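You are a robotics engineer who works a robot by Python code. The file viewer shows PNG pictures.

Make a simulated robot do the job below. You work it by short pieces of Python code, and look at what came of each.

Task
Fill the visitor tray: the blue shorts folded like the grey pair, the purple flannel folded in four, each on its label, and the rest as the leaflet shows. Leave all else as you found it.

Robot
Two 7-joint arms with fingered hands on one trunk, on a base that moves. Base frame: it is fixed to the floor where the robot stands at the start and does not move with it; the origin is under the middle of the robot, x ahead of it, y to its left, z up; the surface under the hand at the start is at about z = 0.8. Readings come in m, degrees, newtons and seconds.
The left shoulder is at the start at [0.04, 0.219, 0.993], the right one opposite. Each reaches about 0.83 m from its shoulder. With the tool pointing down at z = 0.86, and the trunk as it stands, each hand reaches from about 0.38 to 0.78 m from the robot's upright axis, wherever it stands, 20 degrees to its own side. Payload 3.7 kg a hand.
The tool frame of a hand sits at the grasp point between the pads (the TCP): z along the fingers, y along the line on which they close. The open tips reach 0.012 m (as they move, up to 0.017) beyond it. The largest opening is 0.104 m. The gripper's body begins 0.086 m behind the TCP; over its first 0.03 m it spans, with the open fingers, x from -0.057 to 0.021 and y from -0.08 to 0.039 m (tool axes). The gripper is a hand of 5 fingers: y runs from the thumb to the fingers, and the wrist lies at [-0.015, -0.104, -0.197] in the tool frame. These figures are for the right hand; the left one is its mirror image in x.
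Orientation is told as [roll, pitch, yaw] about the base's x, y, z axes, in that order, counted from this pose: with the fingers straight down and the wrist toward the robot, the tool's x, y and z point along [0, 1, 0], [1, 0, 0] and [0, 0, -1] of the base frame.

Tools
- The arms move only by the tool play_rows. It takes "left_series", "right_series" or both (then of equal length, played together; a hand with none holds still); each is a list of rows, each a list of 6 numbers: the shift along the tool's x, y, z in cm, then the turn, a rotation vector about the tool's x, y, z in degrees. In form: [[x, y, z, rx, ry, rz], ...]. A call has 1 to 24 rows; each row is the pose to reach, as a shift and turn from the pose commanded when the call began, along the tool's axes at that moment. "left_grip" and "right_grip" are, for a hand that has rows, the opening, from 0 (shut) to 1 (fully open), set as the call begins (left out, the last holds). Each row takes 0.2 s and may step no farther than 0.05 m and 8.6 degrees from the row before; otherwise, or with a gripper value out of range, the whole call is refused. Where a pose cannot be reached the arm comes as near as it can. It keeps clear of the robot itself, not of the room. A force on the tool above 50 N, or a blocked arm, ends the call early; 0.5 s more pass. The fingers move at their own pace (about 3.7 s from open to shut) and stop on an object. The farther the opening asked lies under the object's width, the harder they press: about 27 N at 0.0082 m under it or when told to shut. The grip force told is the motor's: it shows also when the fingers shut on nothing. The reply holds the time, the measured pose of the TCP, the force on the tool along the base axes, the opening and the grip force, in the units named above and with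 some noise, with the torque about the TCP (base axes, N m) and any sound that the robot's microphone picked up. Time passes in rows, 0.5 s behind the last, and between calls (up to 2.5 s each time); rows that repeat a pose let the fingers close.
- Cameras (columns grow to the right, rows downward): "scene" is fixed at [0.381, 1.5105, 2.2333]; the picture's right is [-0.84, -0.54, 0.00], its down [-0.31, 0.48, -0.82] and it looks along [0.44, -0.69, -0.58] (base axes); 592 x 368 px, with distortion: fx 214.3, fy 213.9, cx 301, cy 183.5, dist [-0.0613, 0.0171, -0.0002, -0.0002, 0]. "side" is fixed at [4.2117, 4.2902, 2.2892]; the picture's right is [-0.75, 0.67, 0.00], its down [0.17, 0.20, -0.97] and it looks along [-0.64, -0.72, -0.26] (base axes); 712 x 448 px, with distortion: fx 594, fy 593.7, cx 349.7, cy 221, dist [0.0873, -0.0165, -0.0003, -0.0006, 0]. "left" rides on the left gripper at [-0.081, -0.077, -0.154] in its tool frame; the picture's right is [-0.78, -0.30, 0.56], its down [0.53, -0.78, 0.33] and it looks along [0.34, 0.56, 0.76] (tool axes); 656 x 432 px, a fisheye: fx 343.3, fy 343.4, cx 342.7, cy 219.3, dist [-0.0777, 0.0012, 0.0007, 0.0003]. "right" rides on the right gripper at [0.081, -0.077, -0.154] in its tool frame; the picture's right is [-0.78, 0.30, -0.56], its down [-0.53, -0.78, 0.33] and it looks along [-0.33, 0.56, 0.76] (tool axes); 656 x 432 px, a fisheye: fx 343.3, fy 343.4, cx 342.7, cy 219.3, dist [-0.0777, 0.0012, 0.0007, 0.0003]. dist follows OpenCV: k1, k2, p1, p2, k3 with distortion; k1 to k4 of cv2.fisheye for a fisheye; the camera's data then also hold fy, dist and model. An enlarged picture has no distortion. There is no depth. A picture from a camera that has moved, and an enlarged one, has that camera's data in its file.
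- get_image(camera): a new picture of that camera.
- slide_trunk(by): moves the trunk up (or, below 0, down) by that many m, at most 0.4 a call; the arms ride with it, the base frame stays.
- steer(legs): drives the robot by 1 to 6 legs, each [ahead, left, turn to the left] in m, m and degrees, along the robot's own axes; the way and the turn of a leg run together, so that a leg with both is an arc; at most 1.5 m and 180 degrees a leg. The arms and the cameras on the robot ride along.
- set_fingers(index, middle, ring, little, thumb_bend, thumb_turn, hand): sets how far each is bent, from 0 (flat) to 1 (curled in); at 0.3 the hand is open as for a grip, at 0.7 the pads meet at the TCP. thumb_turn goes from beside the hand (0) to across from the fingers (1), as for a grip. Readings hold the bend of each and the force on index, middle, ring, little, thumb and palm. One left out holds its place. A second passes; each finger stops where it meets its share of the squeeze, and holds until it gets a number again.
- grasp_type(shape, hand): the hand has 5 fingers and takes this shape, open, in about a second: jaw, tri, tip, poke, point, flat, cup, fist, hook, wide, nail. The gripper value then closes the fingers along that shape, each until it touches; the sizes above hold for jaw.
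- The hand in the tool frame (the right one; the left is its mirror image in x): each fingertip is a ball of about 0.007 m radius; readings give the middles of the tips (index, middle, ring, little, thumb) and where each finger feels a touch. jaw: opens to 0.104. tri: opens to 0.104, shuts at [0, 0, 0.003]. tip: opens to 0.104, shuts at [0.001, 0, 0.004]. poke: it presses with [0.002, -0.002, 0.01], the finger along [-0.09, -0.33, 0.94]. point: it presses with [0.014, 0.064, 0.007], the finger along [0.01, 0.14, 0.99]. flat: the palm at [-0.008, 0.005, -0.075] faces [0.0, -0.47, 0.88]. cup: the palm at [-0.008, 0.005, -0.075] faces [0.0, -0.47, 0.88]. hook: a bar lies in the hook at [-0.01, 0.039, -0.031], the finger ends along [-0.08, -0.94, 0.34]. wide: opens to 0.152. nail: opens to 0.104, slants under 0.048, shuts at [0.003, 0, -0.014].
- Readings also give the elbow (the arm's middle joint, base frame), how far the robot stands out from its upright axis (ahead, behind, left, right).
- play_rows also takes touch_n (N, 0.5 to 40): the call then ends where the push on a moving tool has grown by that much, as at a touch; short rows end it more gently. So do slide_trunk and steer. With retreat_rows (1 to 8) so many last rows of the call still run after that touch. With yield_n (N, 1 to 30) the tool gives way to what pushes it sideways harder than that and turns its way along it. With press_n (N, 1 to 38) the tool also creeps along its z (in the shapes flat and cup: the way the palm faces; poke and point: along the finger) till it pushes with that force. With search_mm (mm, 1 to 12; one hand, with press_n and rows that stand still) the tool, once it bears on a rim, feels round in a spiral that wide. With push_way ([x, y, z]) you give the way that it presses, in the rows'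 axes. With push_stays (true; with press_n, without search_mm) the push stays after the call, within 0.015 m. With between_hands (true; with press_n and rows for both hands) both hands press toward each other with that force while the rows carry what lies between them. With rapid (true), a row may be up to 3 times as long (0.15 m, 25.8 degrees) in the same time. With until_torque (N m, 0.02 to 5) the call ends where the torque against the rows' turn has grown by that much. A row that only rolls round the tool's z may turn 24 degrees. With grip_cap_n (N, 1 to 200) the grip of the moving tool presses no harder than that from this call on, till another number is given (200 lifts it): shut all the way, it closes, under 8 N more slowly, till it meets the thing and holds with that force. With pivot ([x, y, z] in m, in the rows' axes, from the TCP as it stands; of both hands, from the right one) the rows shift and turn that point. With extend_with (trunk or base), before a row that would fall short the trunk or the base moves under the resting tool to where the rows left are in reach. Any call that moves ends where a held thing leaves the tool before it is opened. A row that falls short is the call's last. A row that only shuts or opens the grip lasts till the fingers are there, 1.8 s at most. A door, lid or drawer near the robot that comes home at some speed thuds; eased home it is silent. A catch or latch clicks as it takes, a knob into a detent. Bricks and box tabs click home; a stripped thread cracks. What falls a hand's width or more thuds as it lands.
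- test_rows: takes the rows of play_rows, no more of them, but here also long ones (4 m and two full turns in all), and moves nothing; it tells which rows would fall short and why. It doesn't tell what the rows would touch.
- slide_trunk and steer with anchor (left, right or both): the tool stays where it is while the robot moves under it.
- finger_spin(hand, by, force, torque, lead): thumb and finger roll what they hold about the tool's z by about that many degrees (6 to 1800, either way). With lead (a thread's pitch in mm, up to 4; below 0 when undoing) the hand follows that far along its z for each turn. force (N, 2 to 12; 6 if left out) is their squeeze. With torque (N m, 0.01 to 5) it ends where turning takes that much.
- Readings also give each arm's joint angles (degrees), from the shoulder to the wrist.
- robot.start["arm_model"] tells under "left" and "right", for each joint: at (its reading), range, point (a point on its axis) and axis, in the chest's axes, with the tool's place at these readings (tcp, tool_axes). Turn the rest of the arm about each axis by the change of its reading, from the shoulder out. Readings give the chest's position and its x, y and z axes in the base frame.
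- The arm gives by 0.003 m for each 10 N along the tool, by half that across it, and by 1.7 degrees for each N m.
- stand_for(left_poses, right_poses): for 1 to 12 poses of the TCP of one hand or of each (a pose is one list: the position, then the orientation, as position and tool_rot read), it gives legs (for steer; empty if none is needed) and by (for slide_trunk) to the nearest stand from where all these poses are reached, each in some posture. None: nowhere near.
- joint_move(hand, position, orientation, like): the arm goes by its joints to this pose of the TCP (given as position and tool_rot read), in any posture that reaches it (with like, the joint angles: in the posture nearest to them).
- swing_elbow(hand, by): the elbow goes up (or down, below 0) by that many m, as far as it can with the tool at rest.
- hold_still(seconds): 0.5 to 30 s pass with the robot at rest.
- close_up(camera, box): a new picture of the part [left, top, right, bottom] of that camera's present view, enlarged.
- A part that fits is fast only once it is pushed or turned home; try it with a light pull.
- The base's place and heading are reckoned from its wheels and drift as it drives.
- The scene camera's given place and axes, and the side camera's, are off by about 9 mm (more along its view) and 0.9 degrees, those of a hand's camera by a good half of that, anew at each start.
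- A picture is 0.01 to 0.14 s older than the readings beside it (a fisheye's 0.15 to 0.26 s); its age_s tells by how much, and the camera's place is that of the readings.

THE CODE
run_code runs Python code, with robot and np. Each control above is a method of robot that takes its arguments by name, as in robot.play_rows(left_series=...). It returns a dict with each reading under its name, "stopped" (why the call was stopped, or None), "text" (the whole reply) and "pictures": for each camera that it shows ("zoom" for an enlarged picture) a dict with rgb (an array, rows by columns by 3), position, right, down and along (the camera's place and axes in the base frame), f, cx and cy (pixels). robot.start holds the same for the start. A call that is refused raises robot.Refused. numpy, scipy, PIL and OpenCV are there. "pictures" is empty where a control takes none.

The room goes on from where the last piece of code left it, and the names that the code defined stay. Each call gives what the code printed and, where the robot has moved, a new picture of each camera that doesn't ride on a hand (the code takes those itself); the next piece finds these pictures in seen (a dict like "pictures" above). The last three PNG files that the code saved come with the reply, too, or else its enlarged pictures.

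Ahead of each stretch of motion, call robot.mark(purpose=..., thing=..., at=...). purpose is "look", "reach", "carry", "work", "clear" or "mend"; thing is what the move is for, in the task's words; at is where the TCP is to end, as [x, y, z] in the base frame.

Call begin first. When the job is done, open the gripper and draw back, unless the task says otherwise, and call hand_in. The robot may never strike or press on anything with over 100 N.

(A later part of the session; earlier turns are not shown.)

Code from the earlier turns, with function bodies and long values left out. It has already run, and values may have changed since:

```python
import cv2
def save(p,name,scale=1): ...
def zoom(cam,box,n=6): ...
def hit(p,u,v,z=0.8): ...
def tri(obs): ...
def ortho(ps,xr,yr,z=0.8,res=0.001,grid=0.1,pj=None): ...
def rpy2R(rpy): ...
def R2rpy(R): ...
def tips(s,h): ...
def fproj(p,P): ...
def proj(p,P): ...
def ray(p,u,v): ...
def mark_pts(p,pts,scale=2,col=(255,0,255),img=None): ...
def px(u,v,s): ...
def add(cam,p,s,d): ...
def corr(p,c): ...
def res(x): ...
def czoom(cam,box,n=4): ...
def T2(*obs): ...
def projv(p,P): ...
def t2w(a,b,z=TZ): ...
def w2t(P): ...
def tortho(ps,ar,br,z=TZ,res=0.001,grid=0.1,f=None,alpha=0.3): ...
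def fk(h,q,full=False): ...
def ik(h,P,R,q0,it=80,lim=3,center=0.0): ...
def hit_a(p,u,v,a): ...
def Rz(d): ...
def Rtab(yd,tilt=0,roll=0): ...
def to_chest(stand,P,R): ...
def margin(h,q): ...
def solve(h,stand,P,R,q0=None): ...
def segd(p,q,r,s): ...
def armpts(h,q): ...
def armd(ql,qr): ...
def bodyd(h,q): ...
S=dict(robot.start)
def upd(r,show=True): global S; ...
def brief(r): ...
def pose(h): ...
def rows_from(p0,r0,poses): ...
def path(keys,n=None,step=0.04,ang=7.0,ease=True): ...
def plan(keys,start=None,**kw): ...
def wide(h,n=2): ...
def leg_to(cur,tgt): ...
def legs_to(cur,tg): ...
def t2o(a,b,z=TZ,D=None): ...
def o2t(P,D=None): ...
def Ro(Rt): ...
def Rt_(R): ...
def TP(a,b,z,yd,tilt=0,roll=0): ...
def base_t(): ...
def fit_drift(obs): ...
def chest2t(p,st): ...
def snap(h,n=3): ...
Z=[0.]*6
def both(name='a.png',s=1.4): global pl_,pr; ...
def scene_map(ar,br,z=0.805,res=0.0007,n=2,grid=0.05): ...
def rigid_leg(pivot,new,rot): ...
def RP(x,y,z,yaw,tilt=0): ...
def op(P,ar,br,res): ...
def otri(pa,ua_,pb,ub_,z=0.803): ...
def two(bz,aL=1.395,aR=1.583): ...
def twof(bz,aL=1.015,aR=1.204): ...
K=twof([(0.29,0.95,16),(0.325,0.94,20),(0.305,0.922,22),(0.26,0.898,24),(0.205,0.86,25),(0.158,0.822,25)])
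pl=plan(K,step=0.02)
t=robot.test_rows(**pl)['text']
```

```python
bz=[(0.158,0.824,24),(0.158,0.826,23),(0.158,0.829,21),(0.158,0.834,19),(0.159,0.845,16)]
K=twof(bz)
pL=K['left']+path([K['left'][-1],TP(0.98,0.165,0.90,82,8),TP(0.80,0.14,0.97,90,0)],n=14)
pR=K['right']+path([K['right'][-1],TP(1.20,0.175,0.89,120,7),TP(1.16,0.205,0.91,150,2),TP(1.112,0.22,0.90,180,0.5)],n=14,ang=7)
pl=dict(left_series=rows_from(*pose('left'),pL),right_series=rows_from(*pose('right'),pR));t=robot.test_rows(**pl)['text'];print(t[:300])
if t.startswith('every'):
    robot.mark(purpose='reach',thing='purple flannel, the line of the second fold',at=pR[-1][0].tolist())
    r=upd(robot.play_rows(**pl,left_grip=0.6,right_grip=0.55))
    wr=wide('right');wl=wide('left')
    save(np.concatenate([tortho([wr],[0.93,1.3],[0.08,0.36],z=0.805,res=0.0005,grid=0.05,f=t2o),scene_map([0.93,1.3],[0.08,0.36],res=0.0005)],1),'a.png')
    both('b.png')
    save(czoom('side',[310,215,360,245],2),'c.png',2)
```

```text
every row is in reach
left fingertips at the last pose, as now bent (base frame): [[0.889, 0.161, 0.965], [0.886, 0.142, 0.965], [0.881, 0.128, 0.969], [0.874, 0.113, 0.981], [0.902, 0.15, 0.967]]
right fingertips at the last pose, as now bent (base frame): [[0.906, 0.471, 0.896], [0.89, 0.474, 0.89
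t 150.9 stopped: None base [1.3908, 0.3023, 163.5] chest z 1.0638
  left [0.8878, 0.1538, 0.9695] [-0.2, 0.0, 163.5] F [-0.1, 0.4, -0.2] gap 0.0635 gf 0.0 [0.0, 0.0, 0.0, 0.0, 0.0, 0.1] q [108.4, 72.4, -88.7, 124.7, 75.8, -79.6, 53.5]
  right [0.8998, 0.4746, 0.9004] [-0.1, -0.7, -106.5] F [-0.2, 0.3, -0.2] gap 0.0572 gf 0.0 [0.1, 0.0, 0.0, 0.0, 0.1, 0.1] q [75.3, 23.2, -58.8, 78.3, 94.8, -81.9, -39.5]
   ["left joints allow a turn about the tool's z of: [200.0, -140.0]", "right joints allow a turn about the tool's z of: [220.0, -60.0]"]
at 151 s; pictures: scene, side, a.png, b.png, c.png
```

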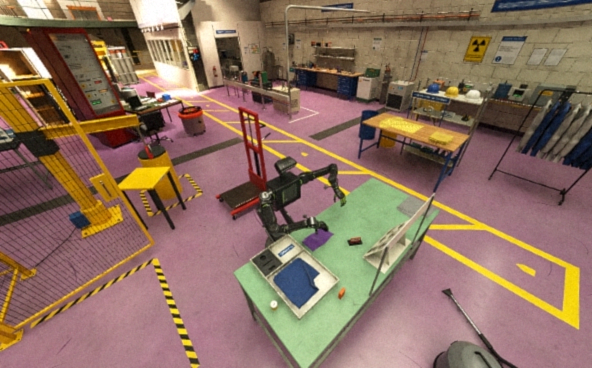

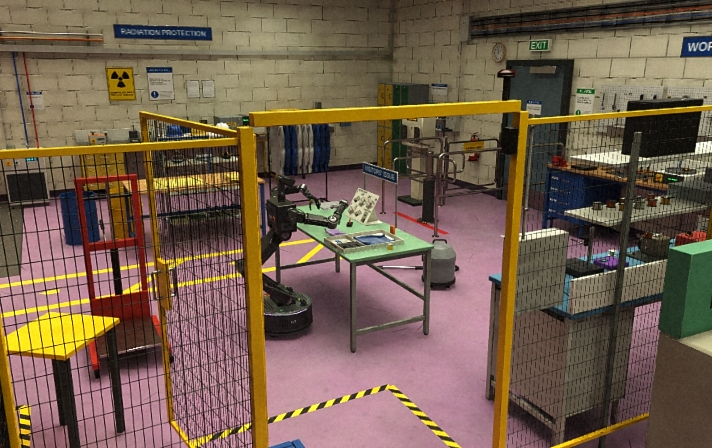

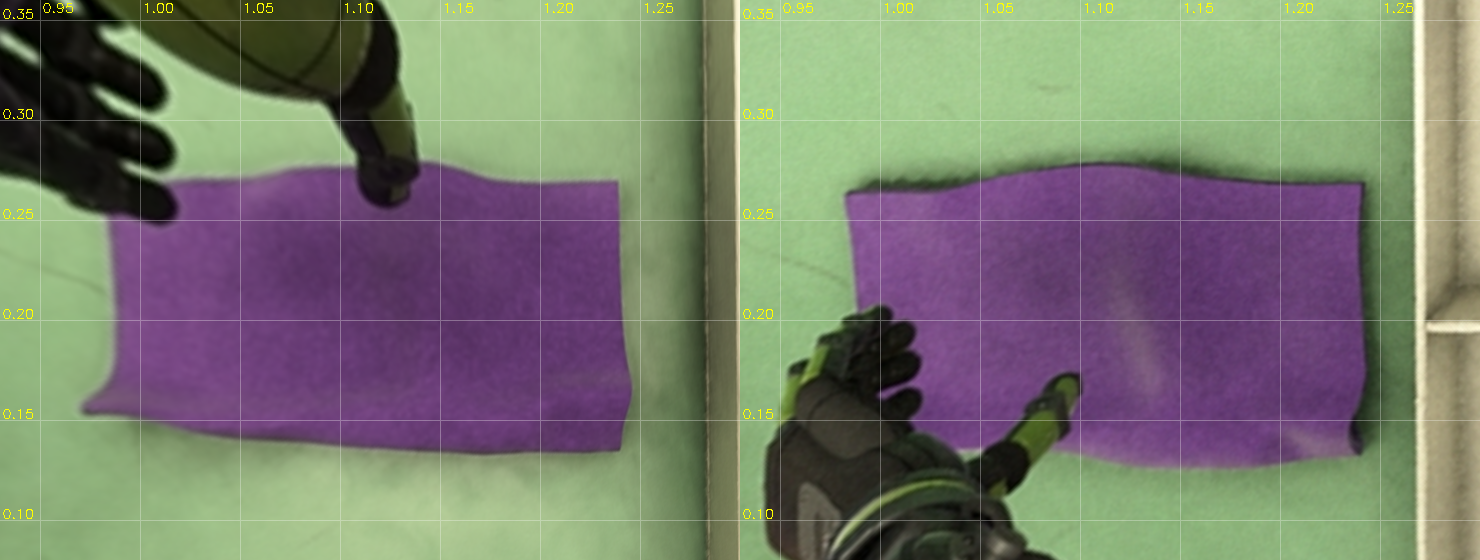

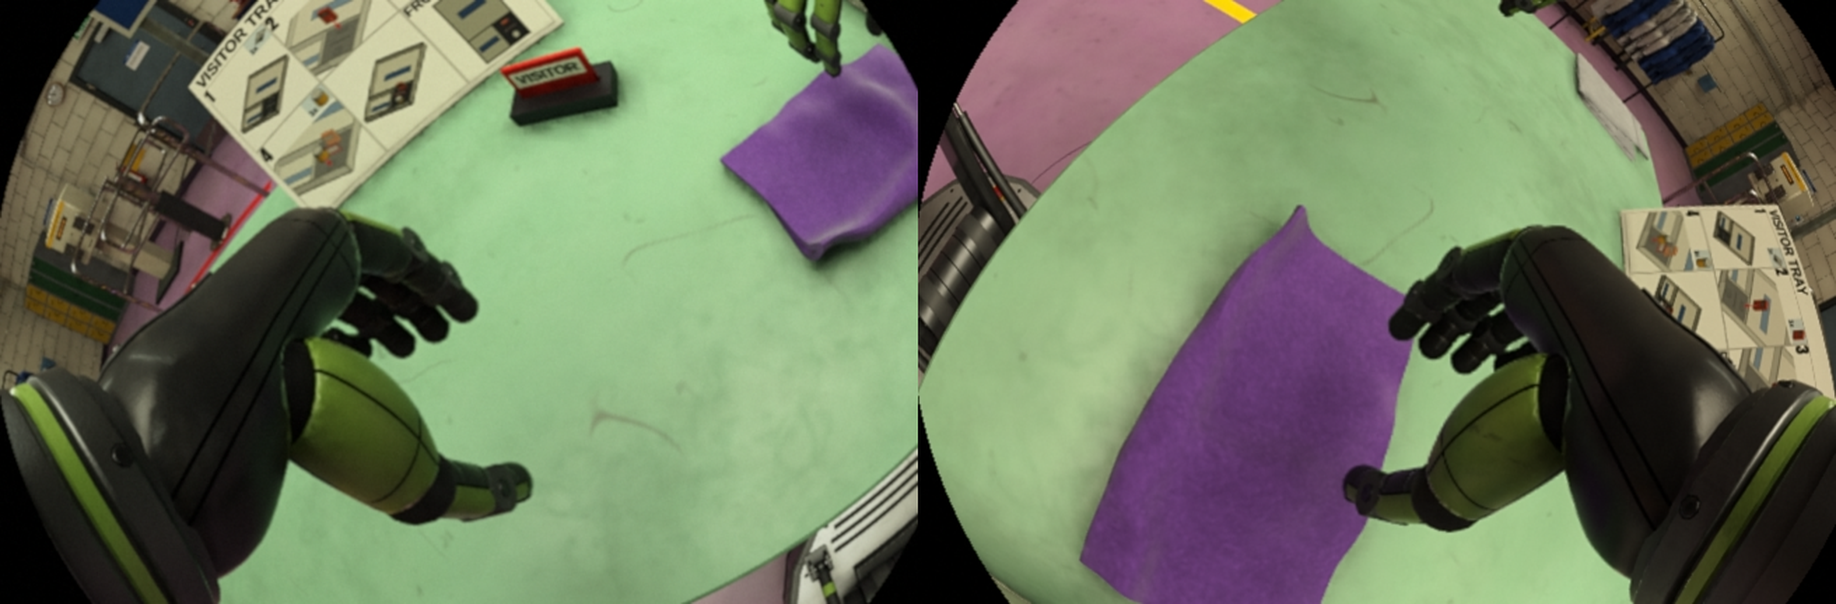

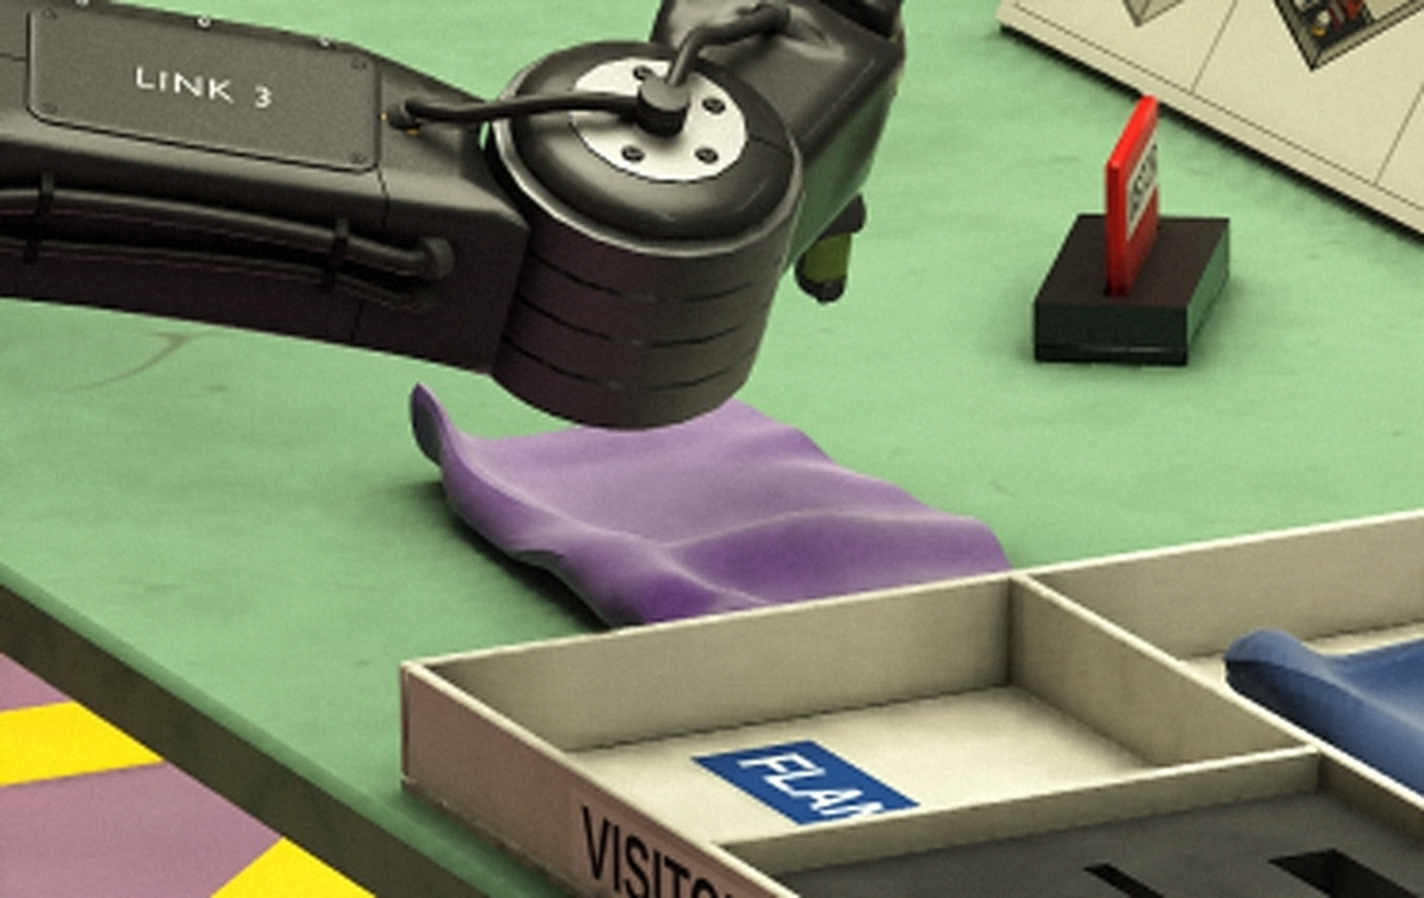

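```python
def enh(a,lo=2,hi=98):
    a=np.asarray(a,float);m=(a[...,2]>a[...,1]*1.3)&(a[...,0]>a[...,1]*1.1);g=cv2.GaussianBlur(a.sum(-1),(0,0),2)
    l,h=np.percentile(g[m],[lo,hi]);o=np.clip((g-l)/(h-l),0,1)[...,None]*255*np.ones(3);o[~m]=a[~m];return o
zl_=czoom('left',[500,10,656,200],4)
save(zl_,'a.png',1.8)
zz=czoom('scene',[298,222,336,252],6);save(zz,'b.png',2.2)
zr_=czoom('right',[100,130,370,432],3)
save(np.concatenate([enh(tortho([zl_],[0.93,1.3],[0.08,0.36],z=0.807,res=0.0005,grid=0,f=t2o)),enh(tortho([zz],[0.93,1.3],[0.08,0.36],z=0.805,res=0.0005,grid=0))],1),'c.png')
```

```text
at 151 s; pictures: a.png, b.png, c.png
```

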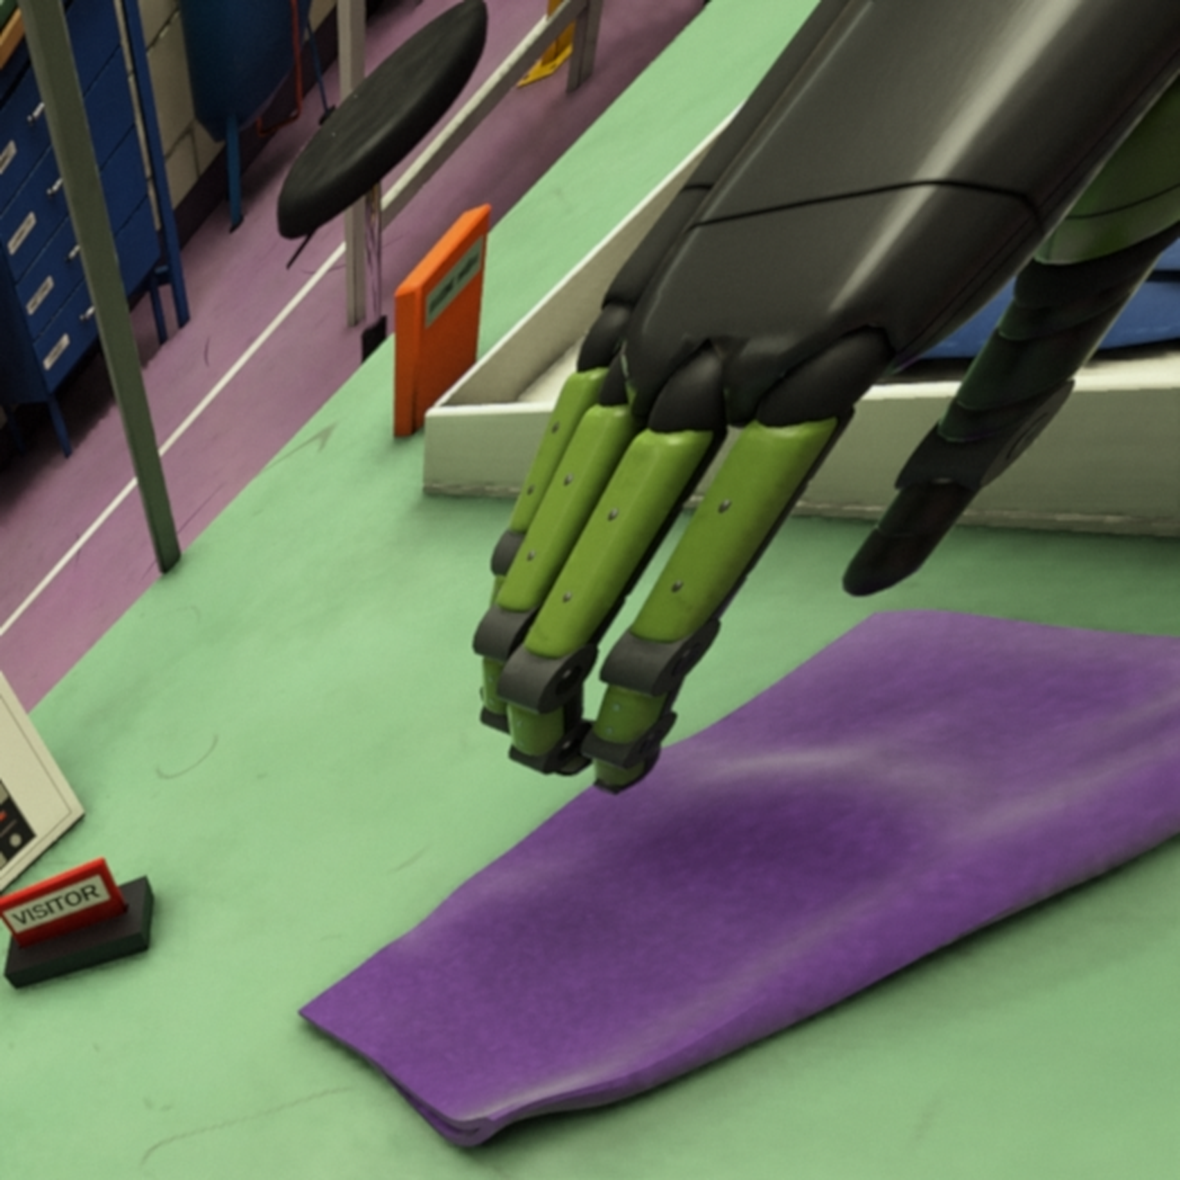

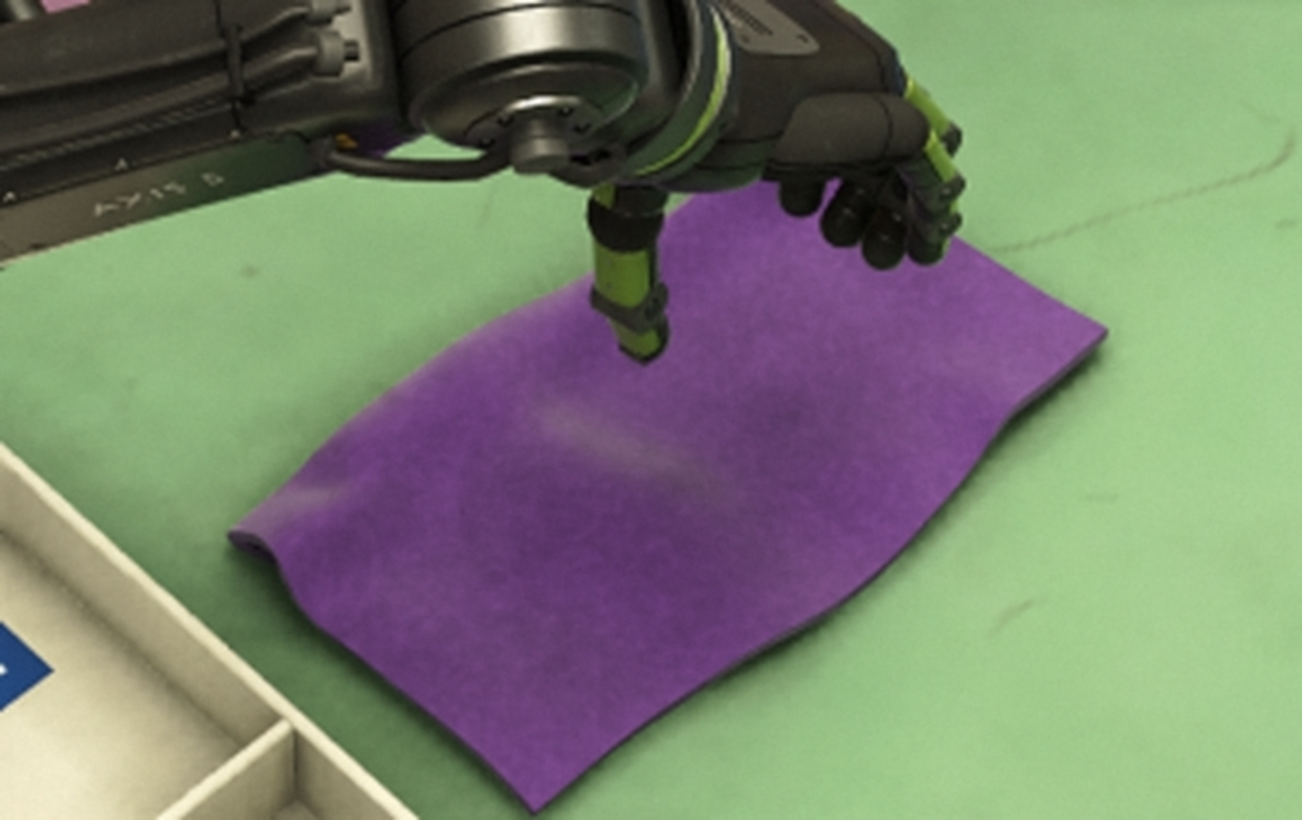

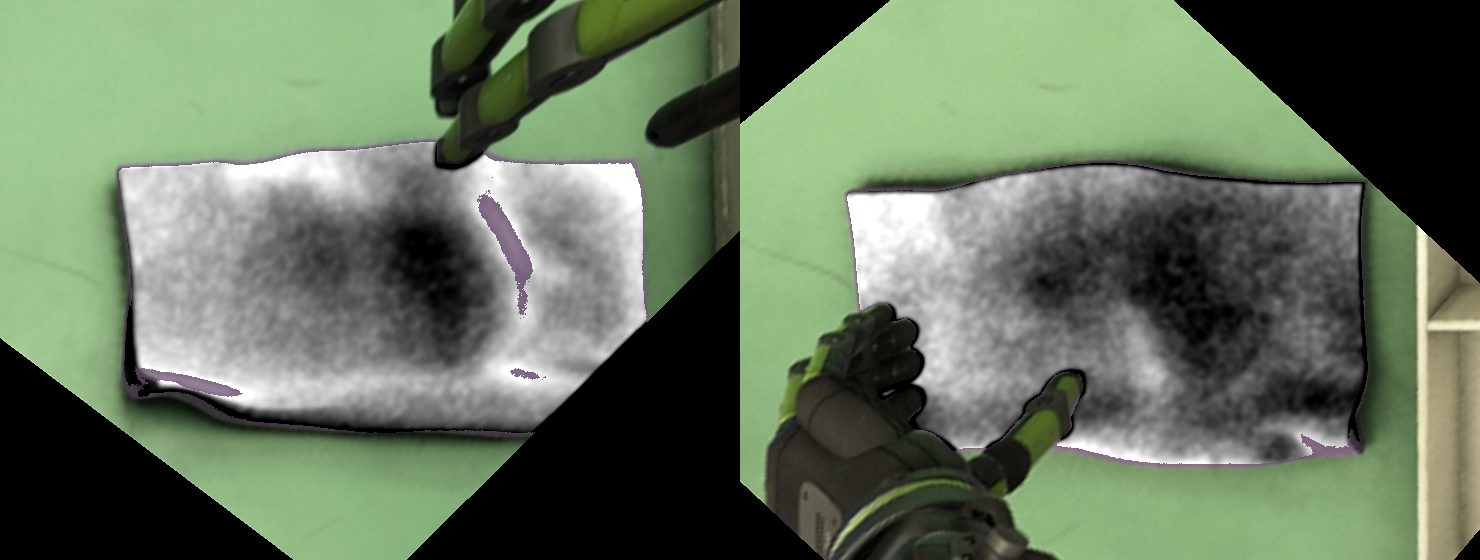

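```python
K={'right':[TP(1.114,0.20,0.818,180,0.5)]}
pl=plan(K,step=0.025)
Kc={'right':[TP(1.114,0.20,0.818,180,0.5),TP(1.12,0.19,0.97,180,5),TP(1.27,0.11,0.96,180,15),TP(1.33,0.11,0.92,180,20),TP(1.44,0.11,0.825,180,15)]}
st_=pose('right');print(robot.test_rows(right_series=rows_from(*st_,Kc['right']))['text'][:400])
robot.mark(purpose='reach',thing='purple flannel, the line of the second fold',at=t2o(1.114,0.20,0.813).tolist())
r=upd(robot.play_rows(**pl),False)
r=upd(robot.play_rows(right_series=[Z]*4,press_n=10))
print(o2t(tips(S,'right')),S['right_torque'],Rt_(np.eye(3))@np.array(S['right_torque']))
save(snap('right'),'a.png',1.5)
```

```text
every row is in reach
right fingertips at the last pose, as now bent (base frame): [[1.095, 0.724, 0.83], [1.079, 0.729, 0.83], [1.063, 0.735, 0.834], [1.049, 0.74, 0.846], [1.109, 0.794, 0.812]]
t 154.3 stopped: None base [1.3908, 0.3023, 163.5] chest z 1.0636
  left [0.8884, 0.1537, 0.9689] [-0.2, -0.1, 163.5] F [-0.2, 0.7, -0.1] gap 0.0635 gf 0.1 [0.0, 0.0, 0.0, 0.0, 0.0, 0.0] q [108.3, 72.4, -88.8, 124.6, 75.7, -79.5, 53.5]
  right [0.9199, 0.4729, 0.8155] [-0.3, -0.6, -106.4] F [-0.7, -0.6, 8.8] gap 0.0562 gf 0.2 [0.0, 0.0, 0.0, 0.0, 0.1, 0.0] q [66.0, 26.7, -62.0, 83.8, 90.8, -74.1, -41.7]
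   ["right joints allow a turn about the tool's z of: [210.0, -120.0]"]
[[1.0786 0.1944 0.8131]
 [1.0789 0.2122 0.8116]
 [1.0782 0.2286 0.8164]
 [1.0765 0.2445 0.8281]
 [1.152  0.2008 0.8115]] [0.16, -0.07, 0.06] [-0.0218 -0.1733  0.06  ]
at 154 s; pictures: scene, side, a.png
```

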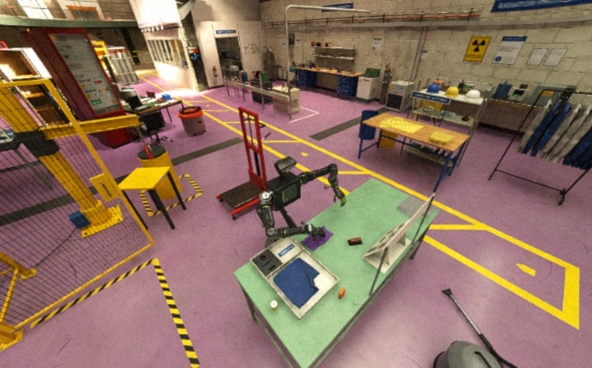

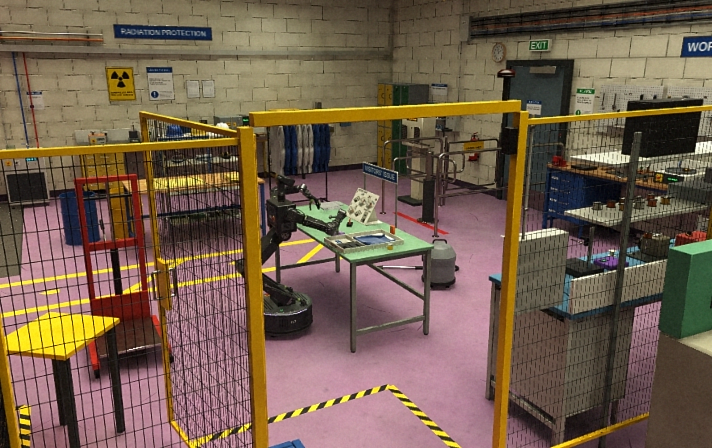

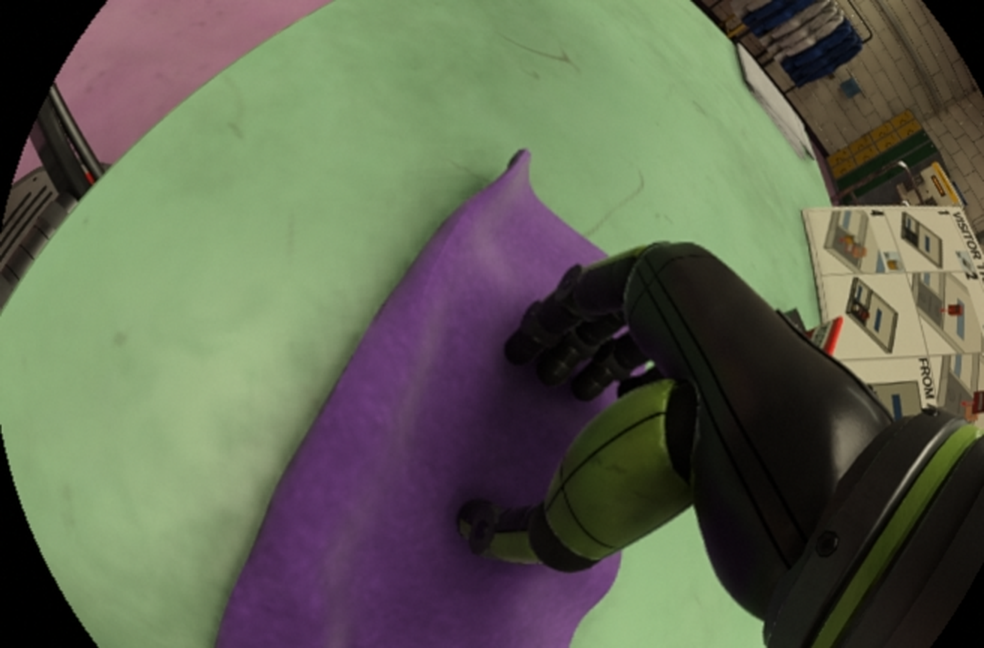

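```python
robot.mark(purpose='work',thing='purple flannel: second fold',at=S['right_position'])
r=upd(robot.play_rows(right_series=[Z],press_n=10,right_grip=0))
print(S['right_fingertips'])
save(snap('right',1),'a.png',1.5)
```

```text
t 157.2 stopped: None base [1.3908, 0.3023, 163.5] chest z 1.0636
  left [0.889, 0.154, 0.9692] [-0.2, -0.1, 163.5] F [-0.3, 0.5, -0.1] gap 0.0635 gf 0.0 [0.0, 0.0, 0.1, 0.0, 0.0, 0.1] q [108.3, 72.4, -88.8, 124.6, 75.7, -79.5, 53.5]
  right [0.921, 0.4734, 0.8154] [-0.3, -0.5, -106.5] F [1.4, 1.7, 10.2] gap 0.0 gf 27.1 [0.1, 0.0, 0.0, 0.0, 0.0, 0.1] q [66.0, 26.7, -62.1, 83.9, 90.7, -74.1, -41.6]
   ["right joints allow a turn about the tool's z of: [210.0, -120.0]"]
[[0.0061, -0.0016, 0.0037], [-0.0119, 0.0007, 0.0042], [-0.0278, 0.0007, 0.0011], [-0.0431, 0.0016, -0.0124], [-0.0006, -0.0219, 0.0024]]
at 157 s; pictures: scene, side, a.png
```

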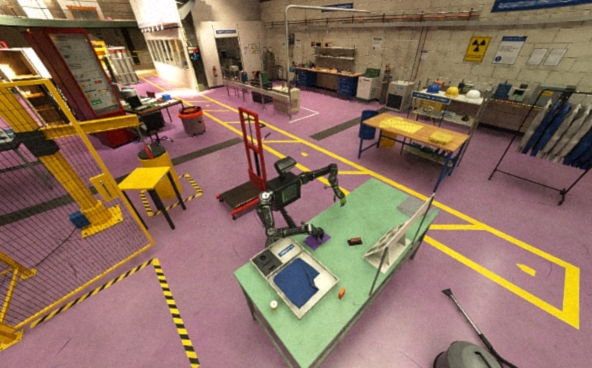

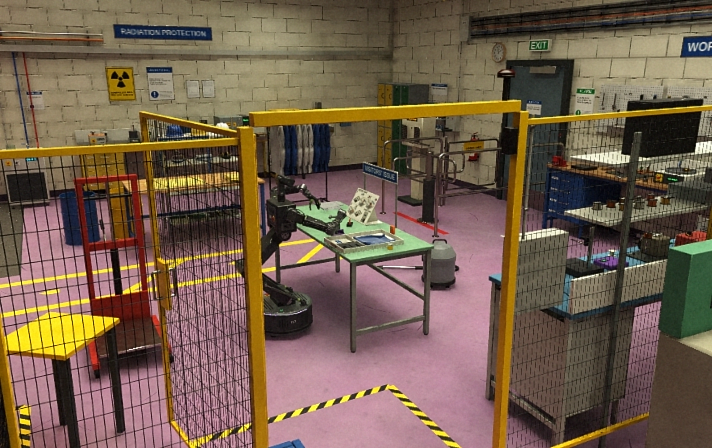

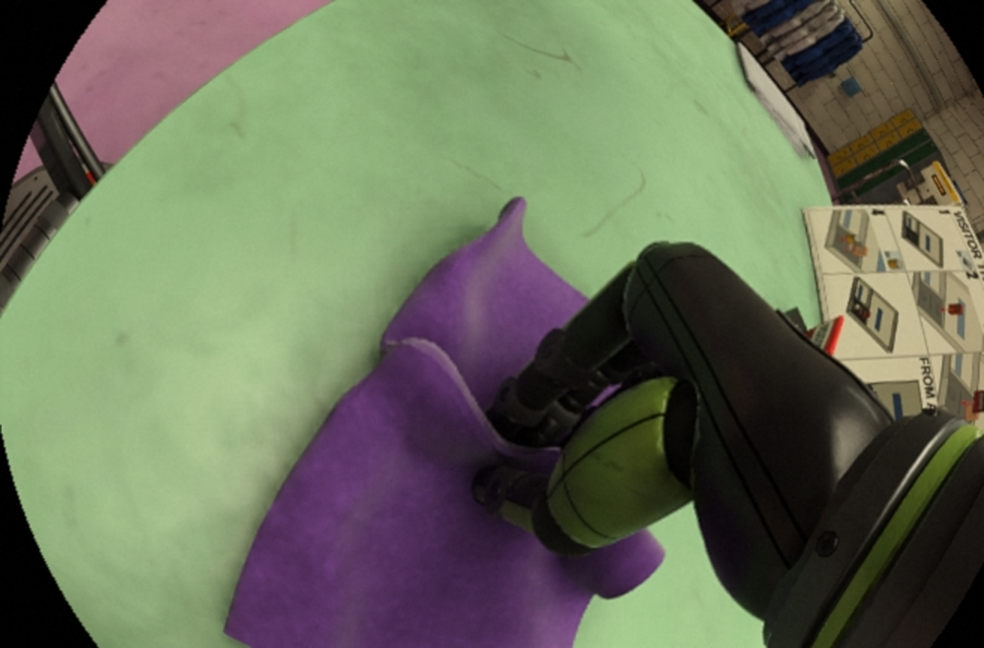

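```python
p0,r0_=pose('right')
ps=[(p0+[0,0,dz],r0_) for dz in (0.002,0.003,0.004,0.005,0.007)]
ps+=path([ps[-1],TP(1.122,0.198,0.88,180,1),TP(1.125,0.19,0.965,180,4)],step=0.02)
r=upd(robot.play_rows(right_series=rows_from(p0,r0_,ps)))
print(S['right_fingertips'])
both()
save(czoom('side',[310,200,370,245],2),'b.png',2)
save(czoom('scene',[285,205,355,265],2),'c.png',2)
```

```text
t 160.4 stopped: None base [1.3908, 0.3023, 163.5] chest z 1.0635
  left [0.8883, 0.1537, 0.9688] [-0.2, -0.1, 163.5] F [-0.3, 0.3, 0.0] gap 0.0635 gf 0.1 [0.0, 0.1, 0.1, 0.0, 0.0, 0.0] q [108.4, 72.5, -88.7, 124.8, 75.8, -79.6, 53.6]
  right [0.9317, 0.4797, 0.9603] [0.1, -3.9, -106.4] F [0.0, 0.2, -0.7] gap 0.0 gf 26.7 [0.0, 0.0, 0.1, 0.0, 0.0, 0.1] q [77.7, 27.4, -53.7, 85.8, 99.6, -85.4, -33.6]
   ["right joints allow a turn about the tool's z of: [230.0, -90.0]"]
[[0.0061, -0.0001, 0.0029], [-0.0116, 0.0012, 0.0048], [-0.0278, 0.0007, 0.0011], [-0.0431, 0.0016, -0.0124], [-0.001, -0.0212, 0.002]]
at 162 s; pictures: scene, side, a.png, b.png, c.png
```

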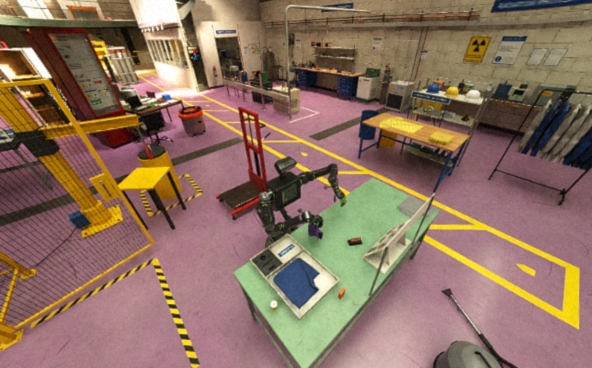

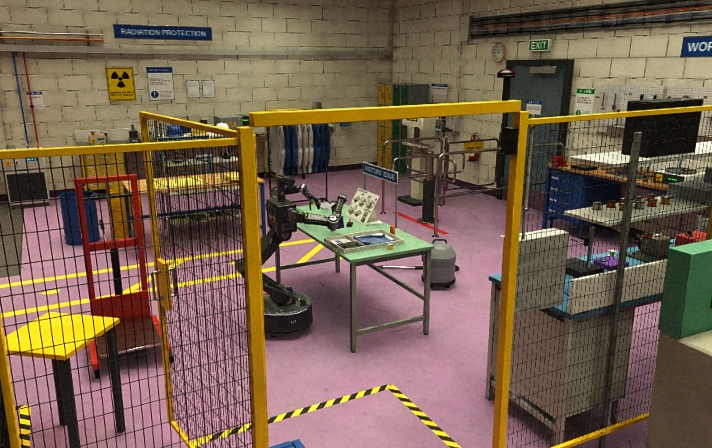

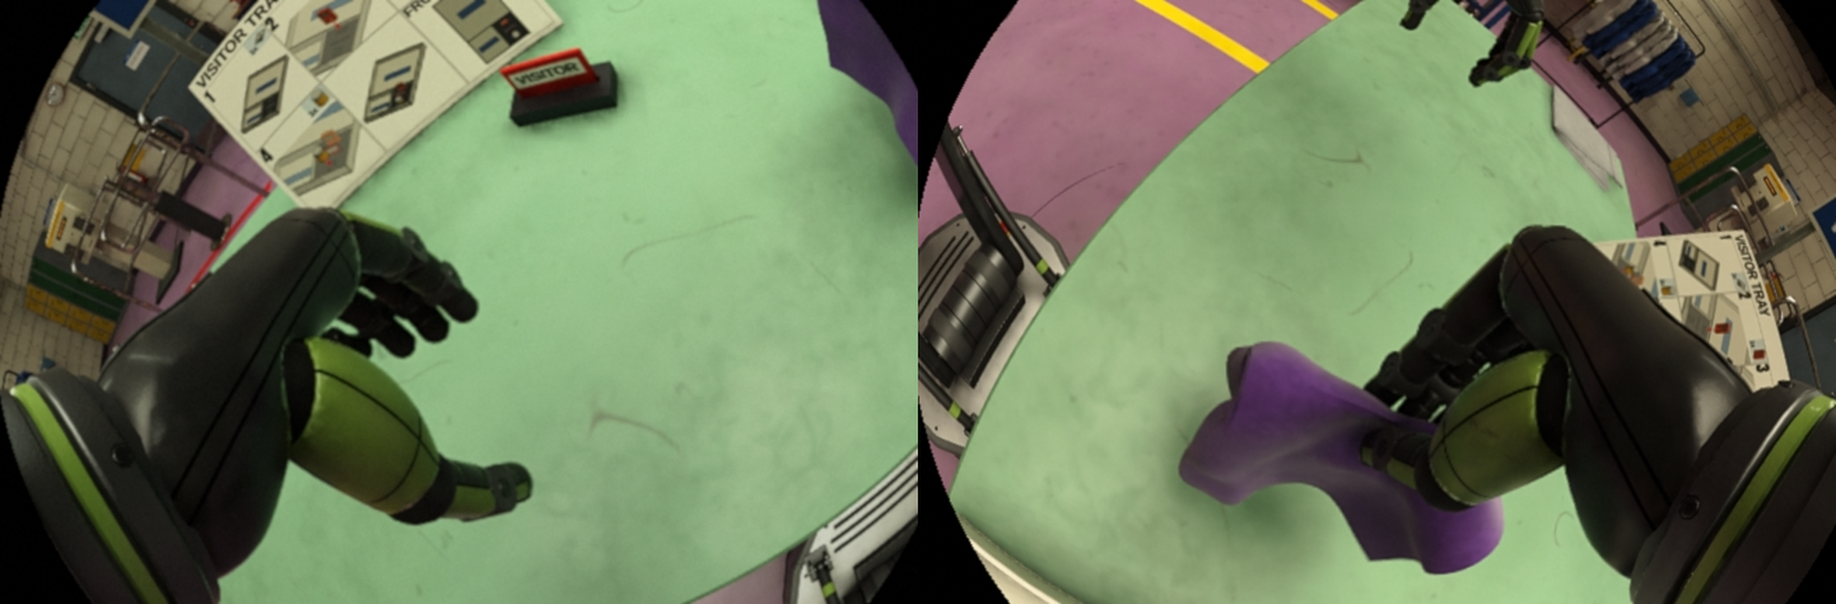

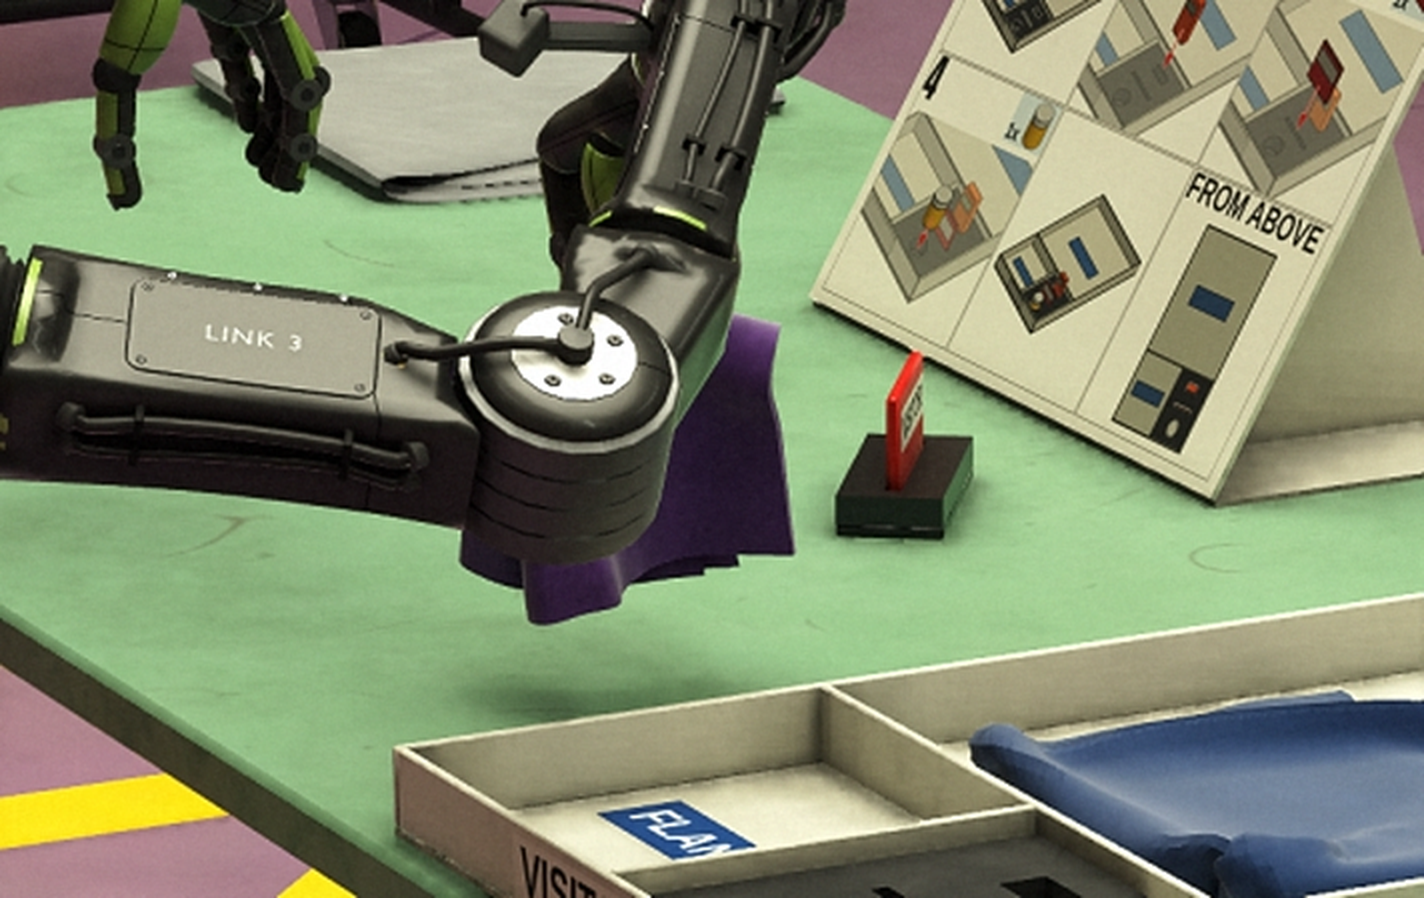

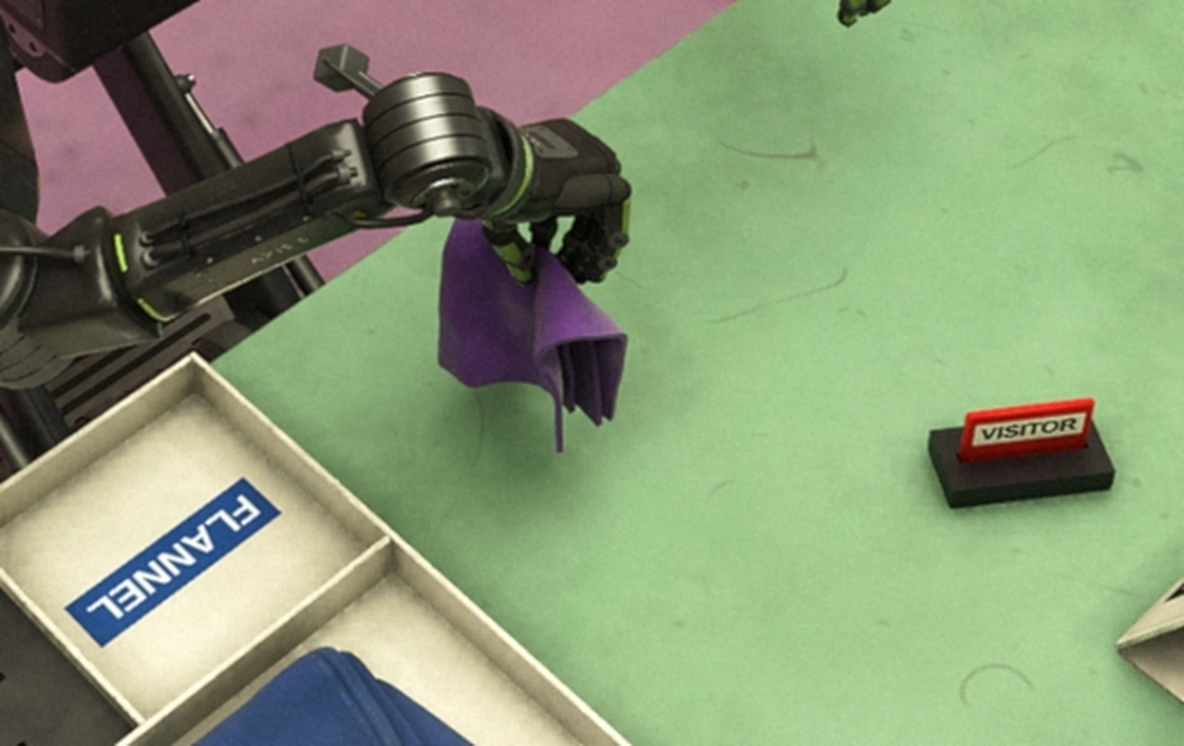

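```python
print(pose('right'), pose('left'))
z1=czoom('side',[345,205,415,255],'z1.png') if False else None
import inspect
```

```text
(array([0.9317, 0.4797, 0.9603]), array([[ 0.9593, -0.2817, -0.0175],
       [-0.2822, -0.9571, -0.0657],
       [ 0.0017,  0.068 , -0.9977]])) (array([0.8883, 0.1537, 0.9688]), array([[-0.284 , -0.9588, -0.0007],
       [-0.9588,  0.284 ,  0.0038],
       [-0.0035,  0.0017, -1.    ]]))
at 162 s; pictures: none, as the robot has not moved
```

```python
z1=czoom('side',[345,205,415,255]); z2=czoom('scene',[245,230,365,325])
save(z1,'z1.png',1.3); save(z2,'z2.png',1.3)
both('a.png')
print(o2t(pose('right')[0]), o2t(pose('left')[0]))
```

```text
[1.1245 0.1913 0.9603] [0.7996 0.1405 0.9688]
at 162 s; pictures: z1.png, z2.png, a.png
```

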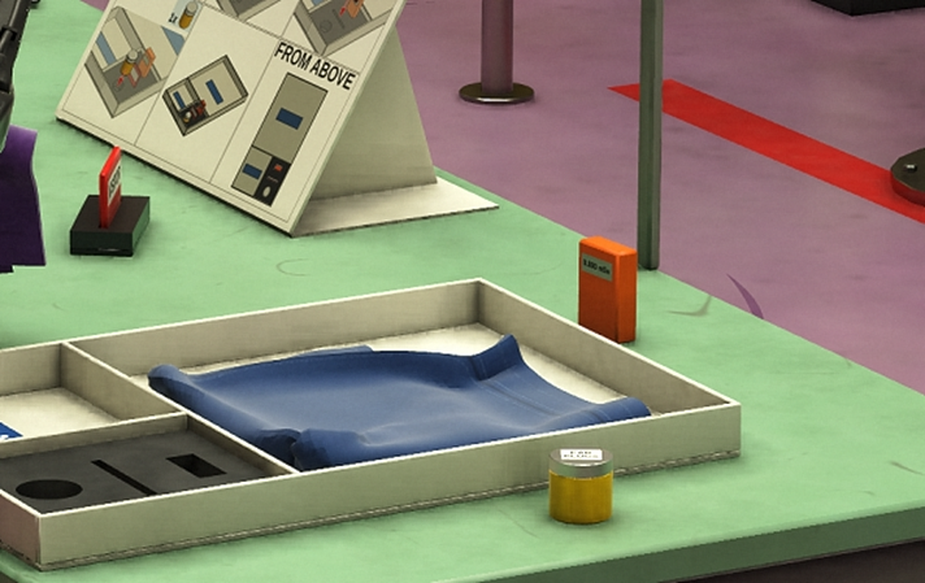

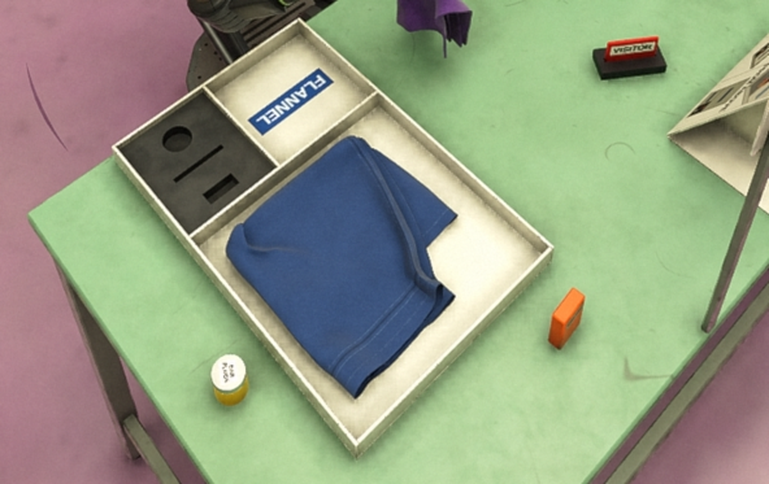

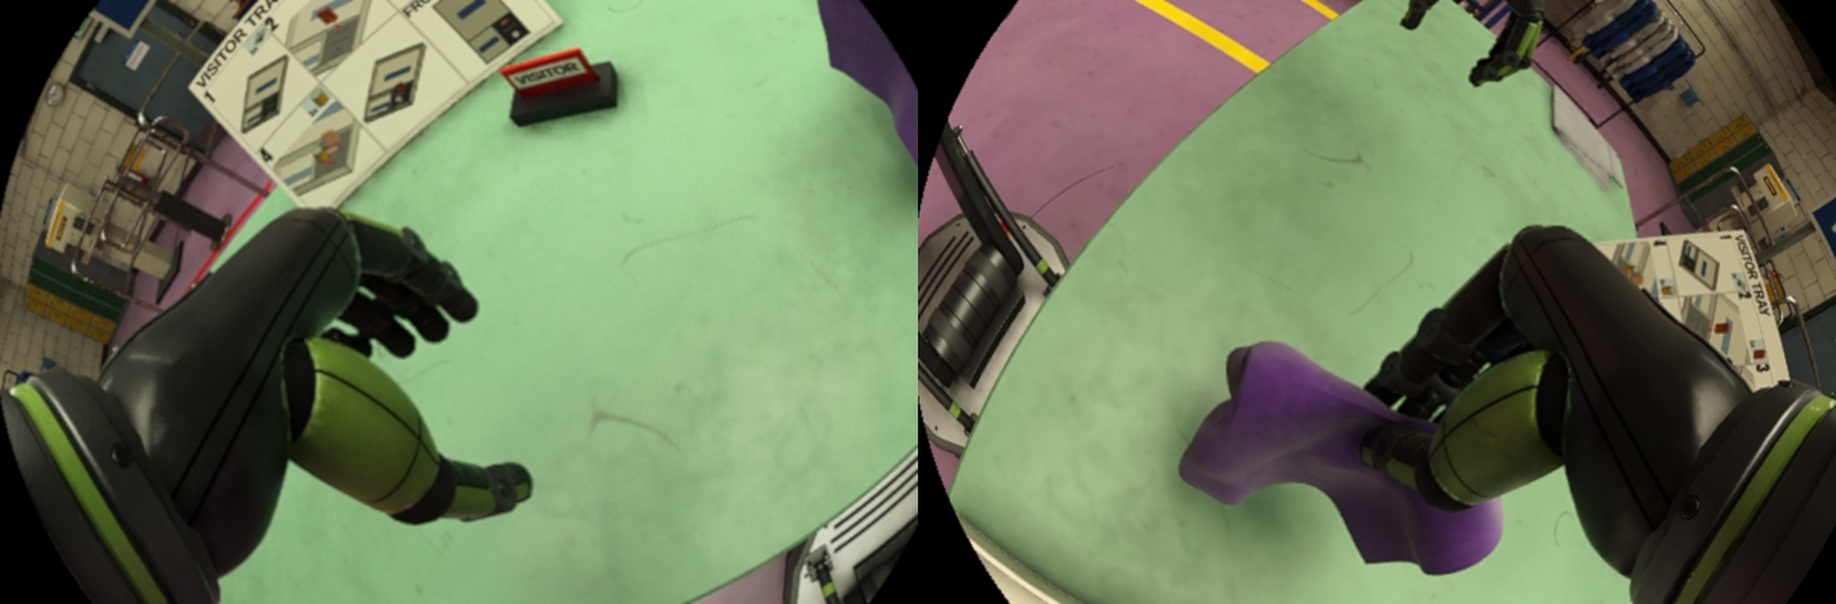

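```python
z1=czoom('side',[315,195,385,255]); z2=czoom('scene',[280,210,340,260])
save(z1,'z1.png',1.3); save(z2,'z2.png',1.3)
z3=czoom('left',[450,0,656,200]); save(z3,'z3.png',1.3)
print(z1['rgb'].shape,z2['rgb'].shape)
```

```text
(449, 712, 3) (373, 592, 3)
at 162 s; pictures: z1.png, z2.png, z3.png
```

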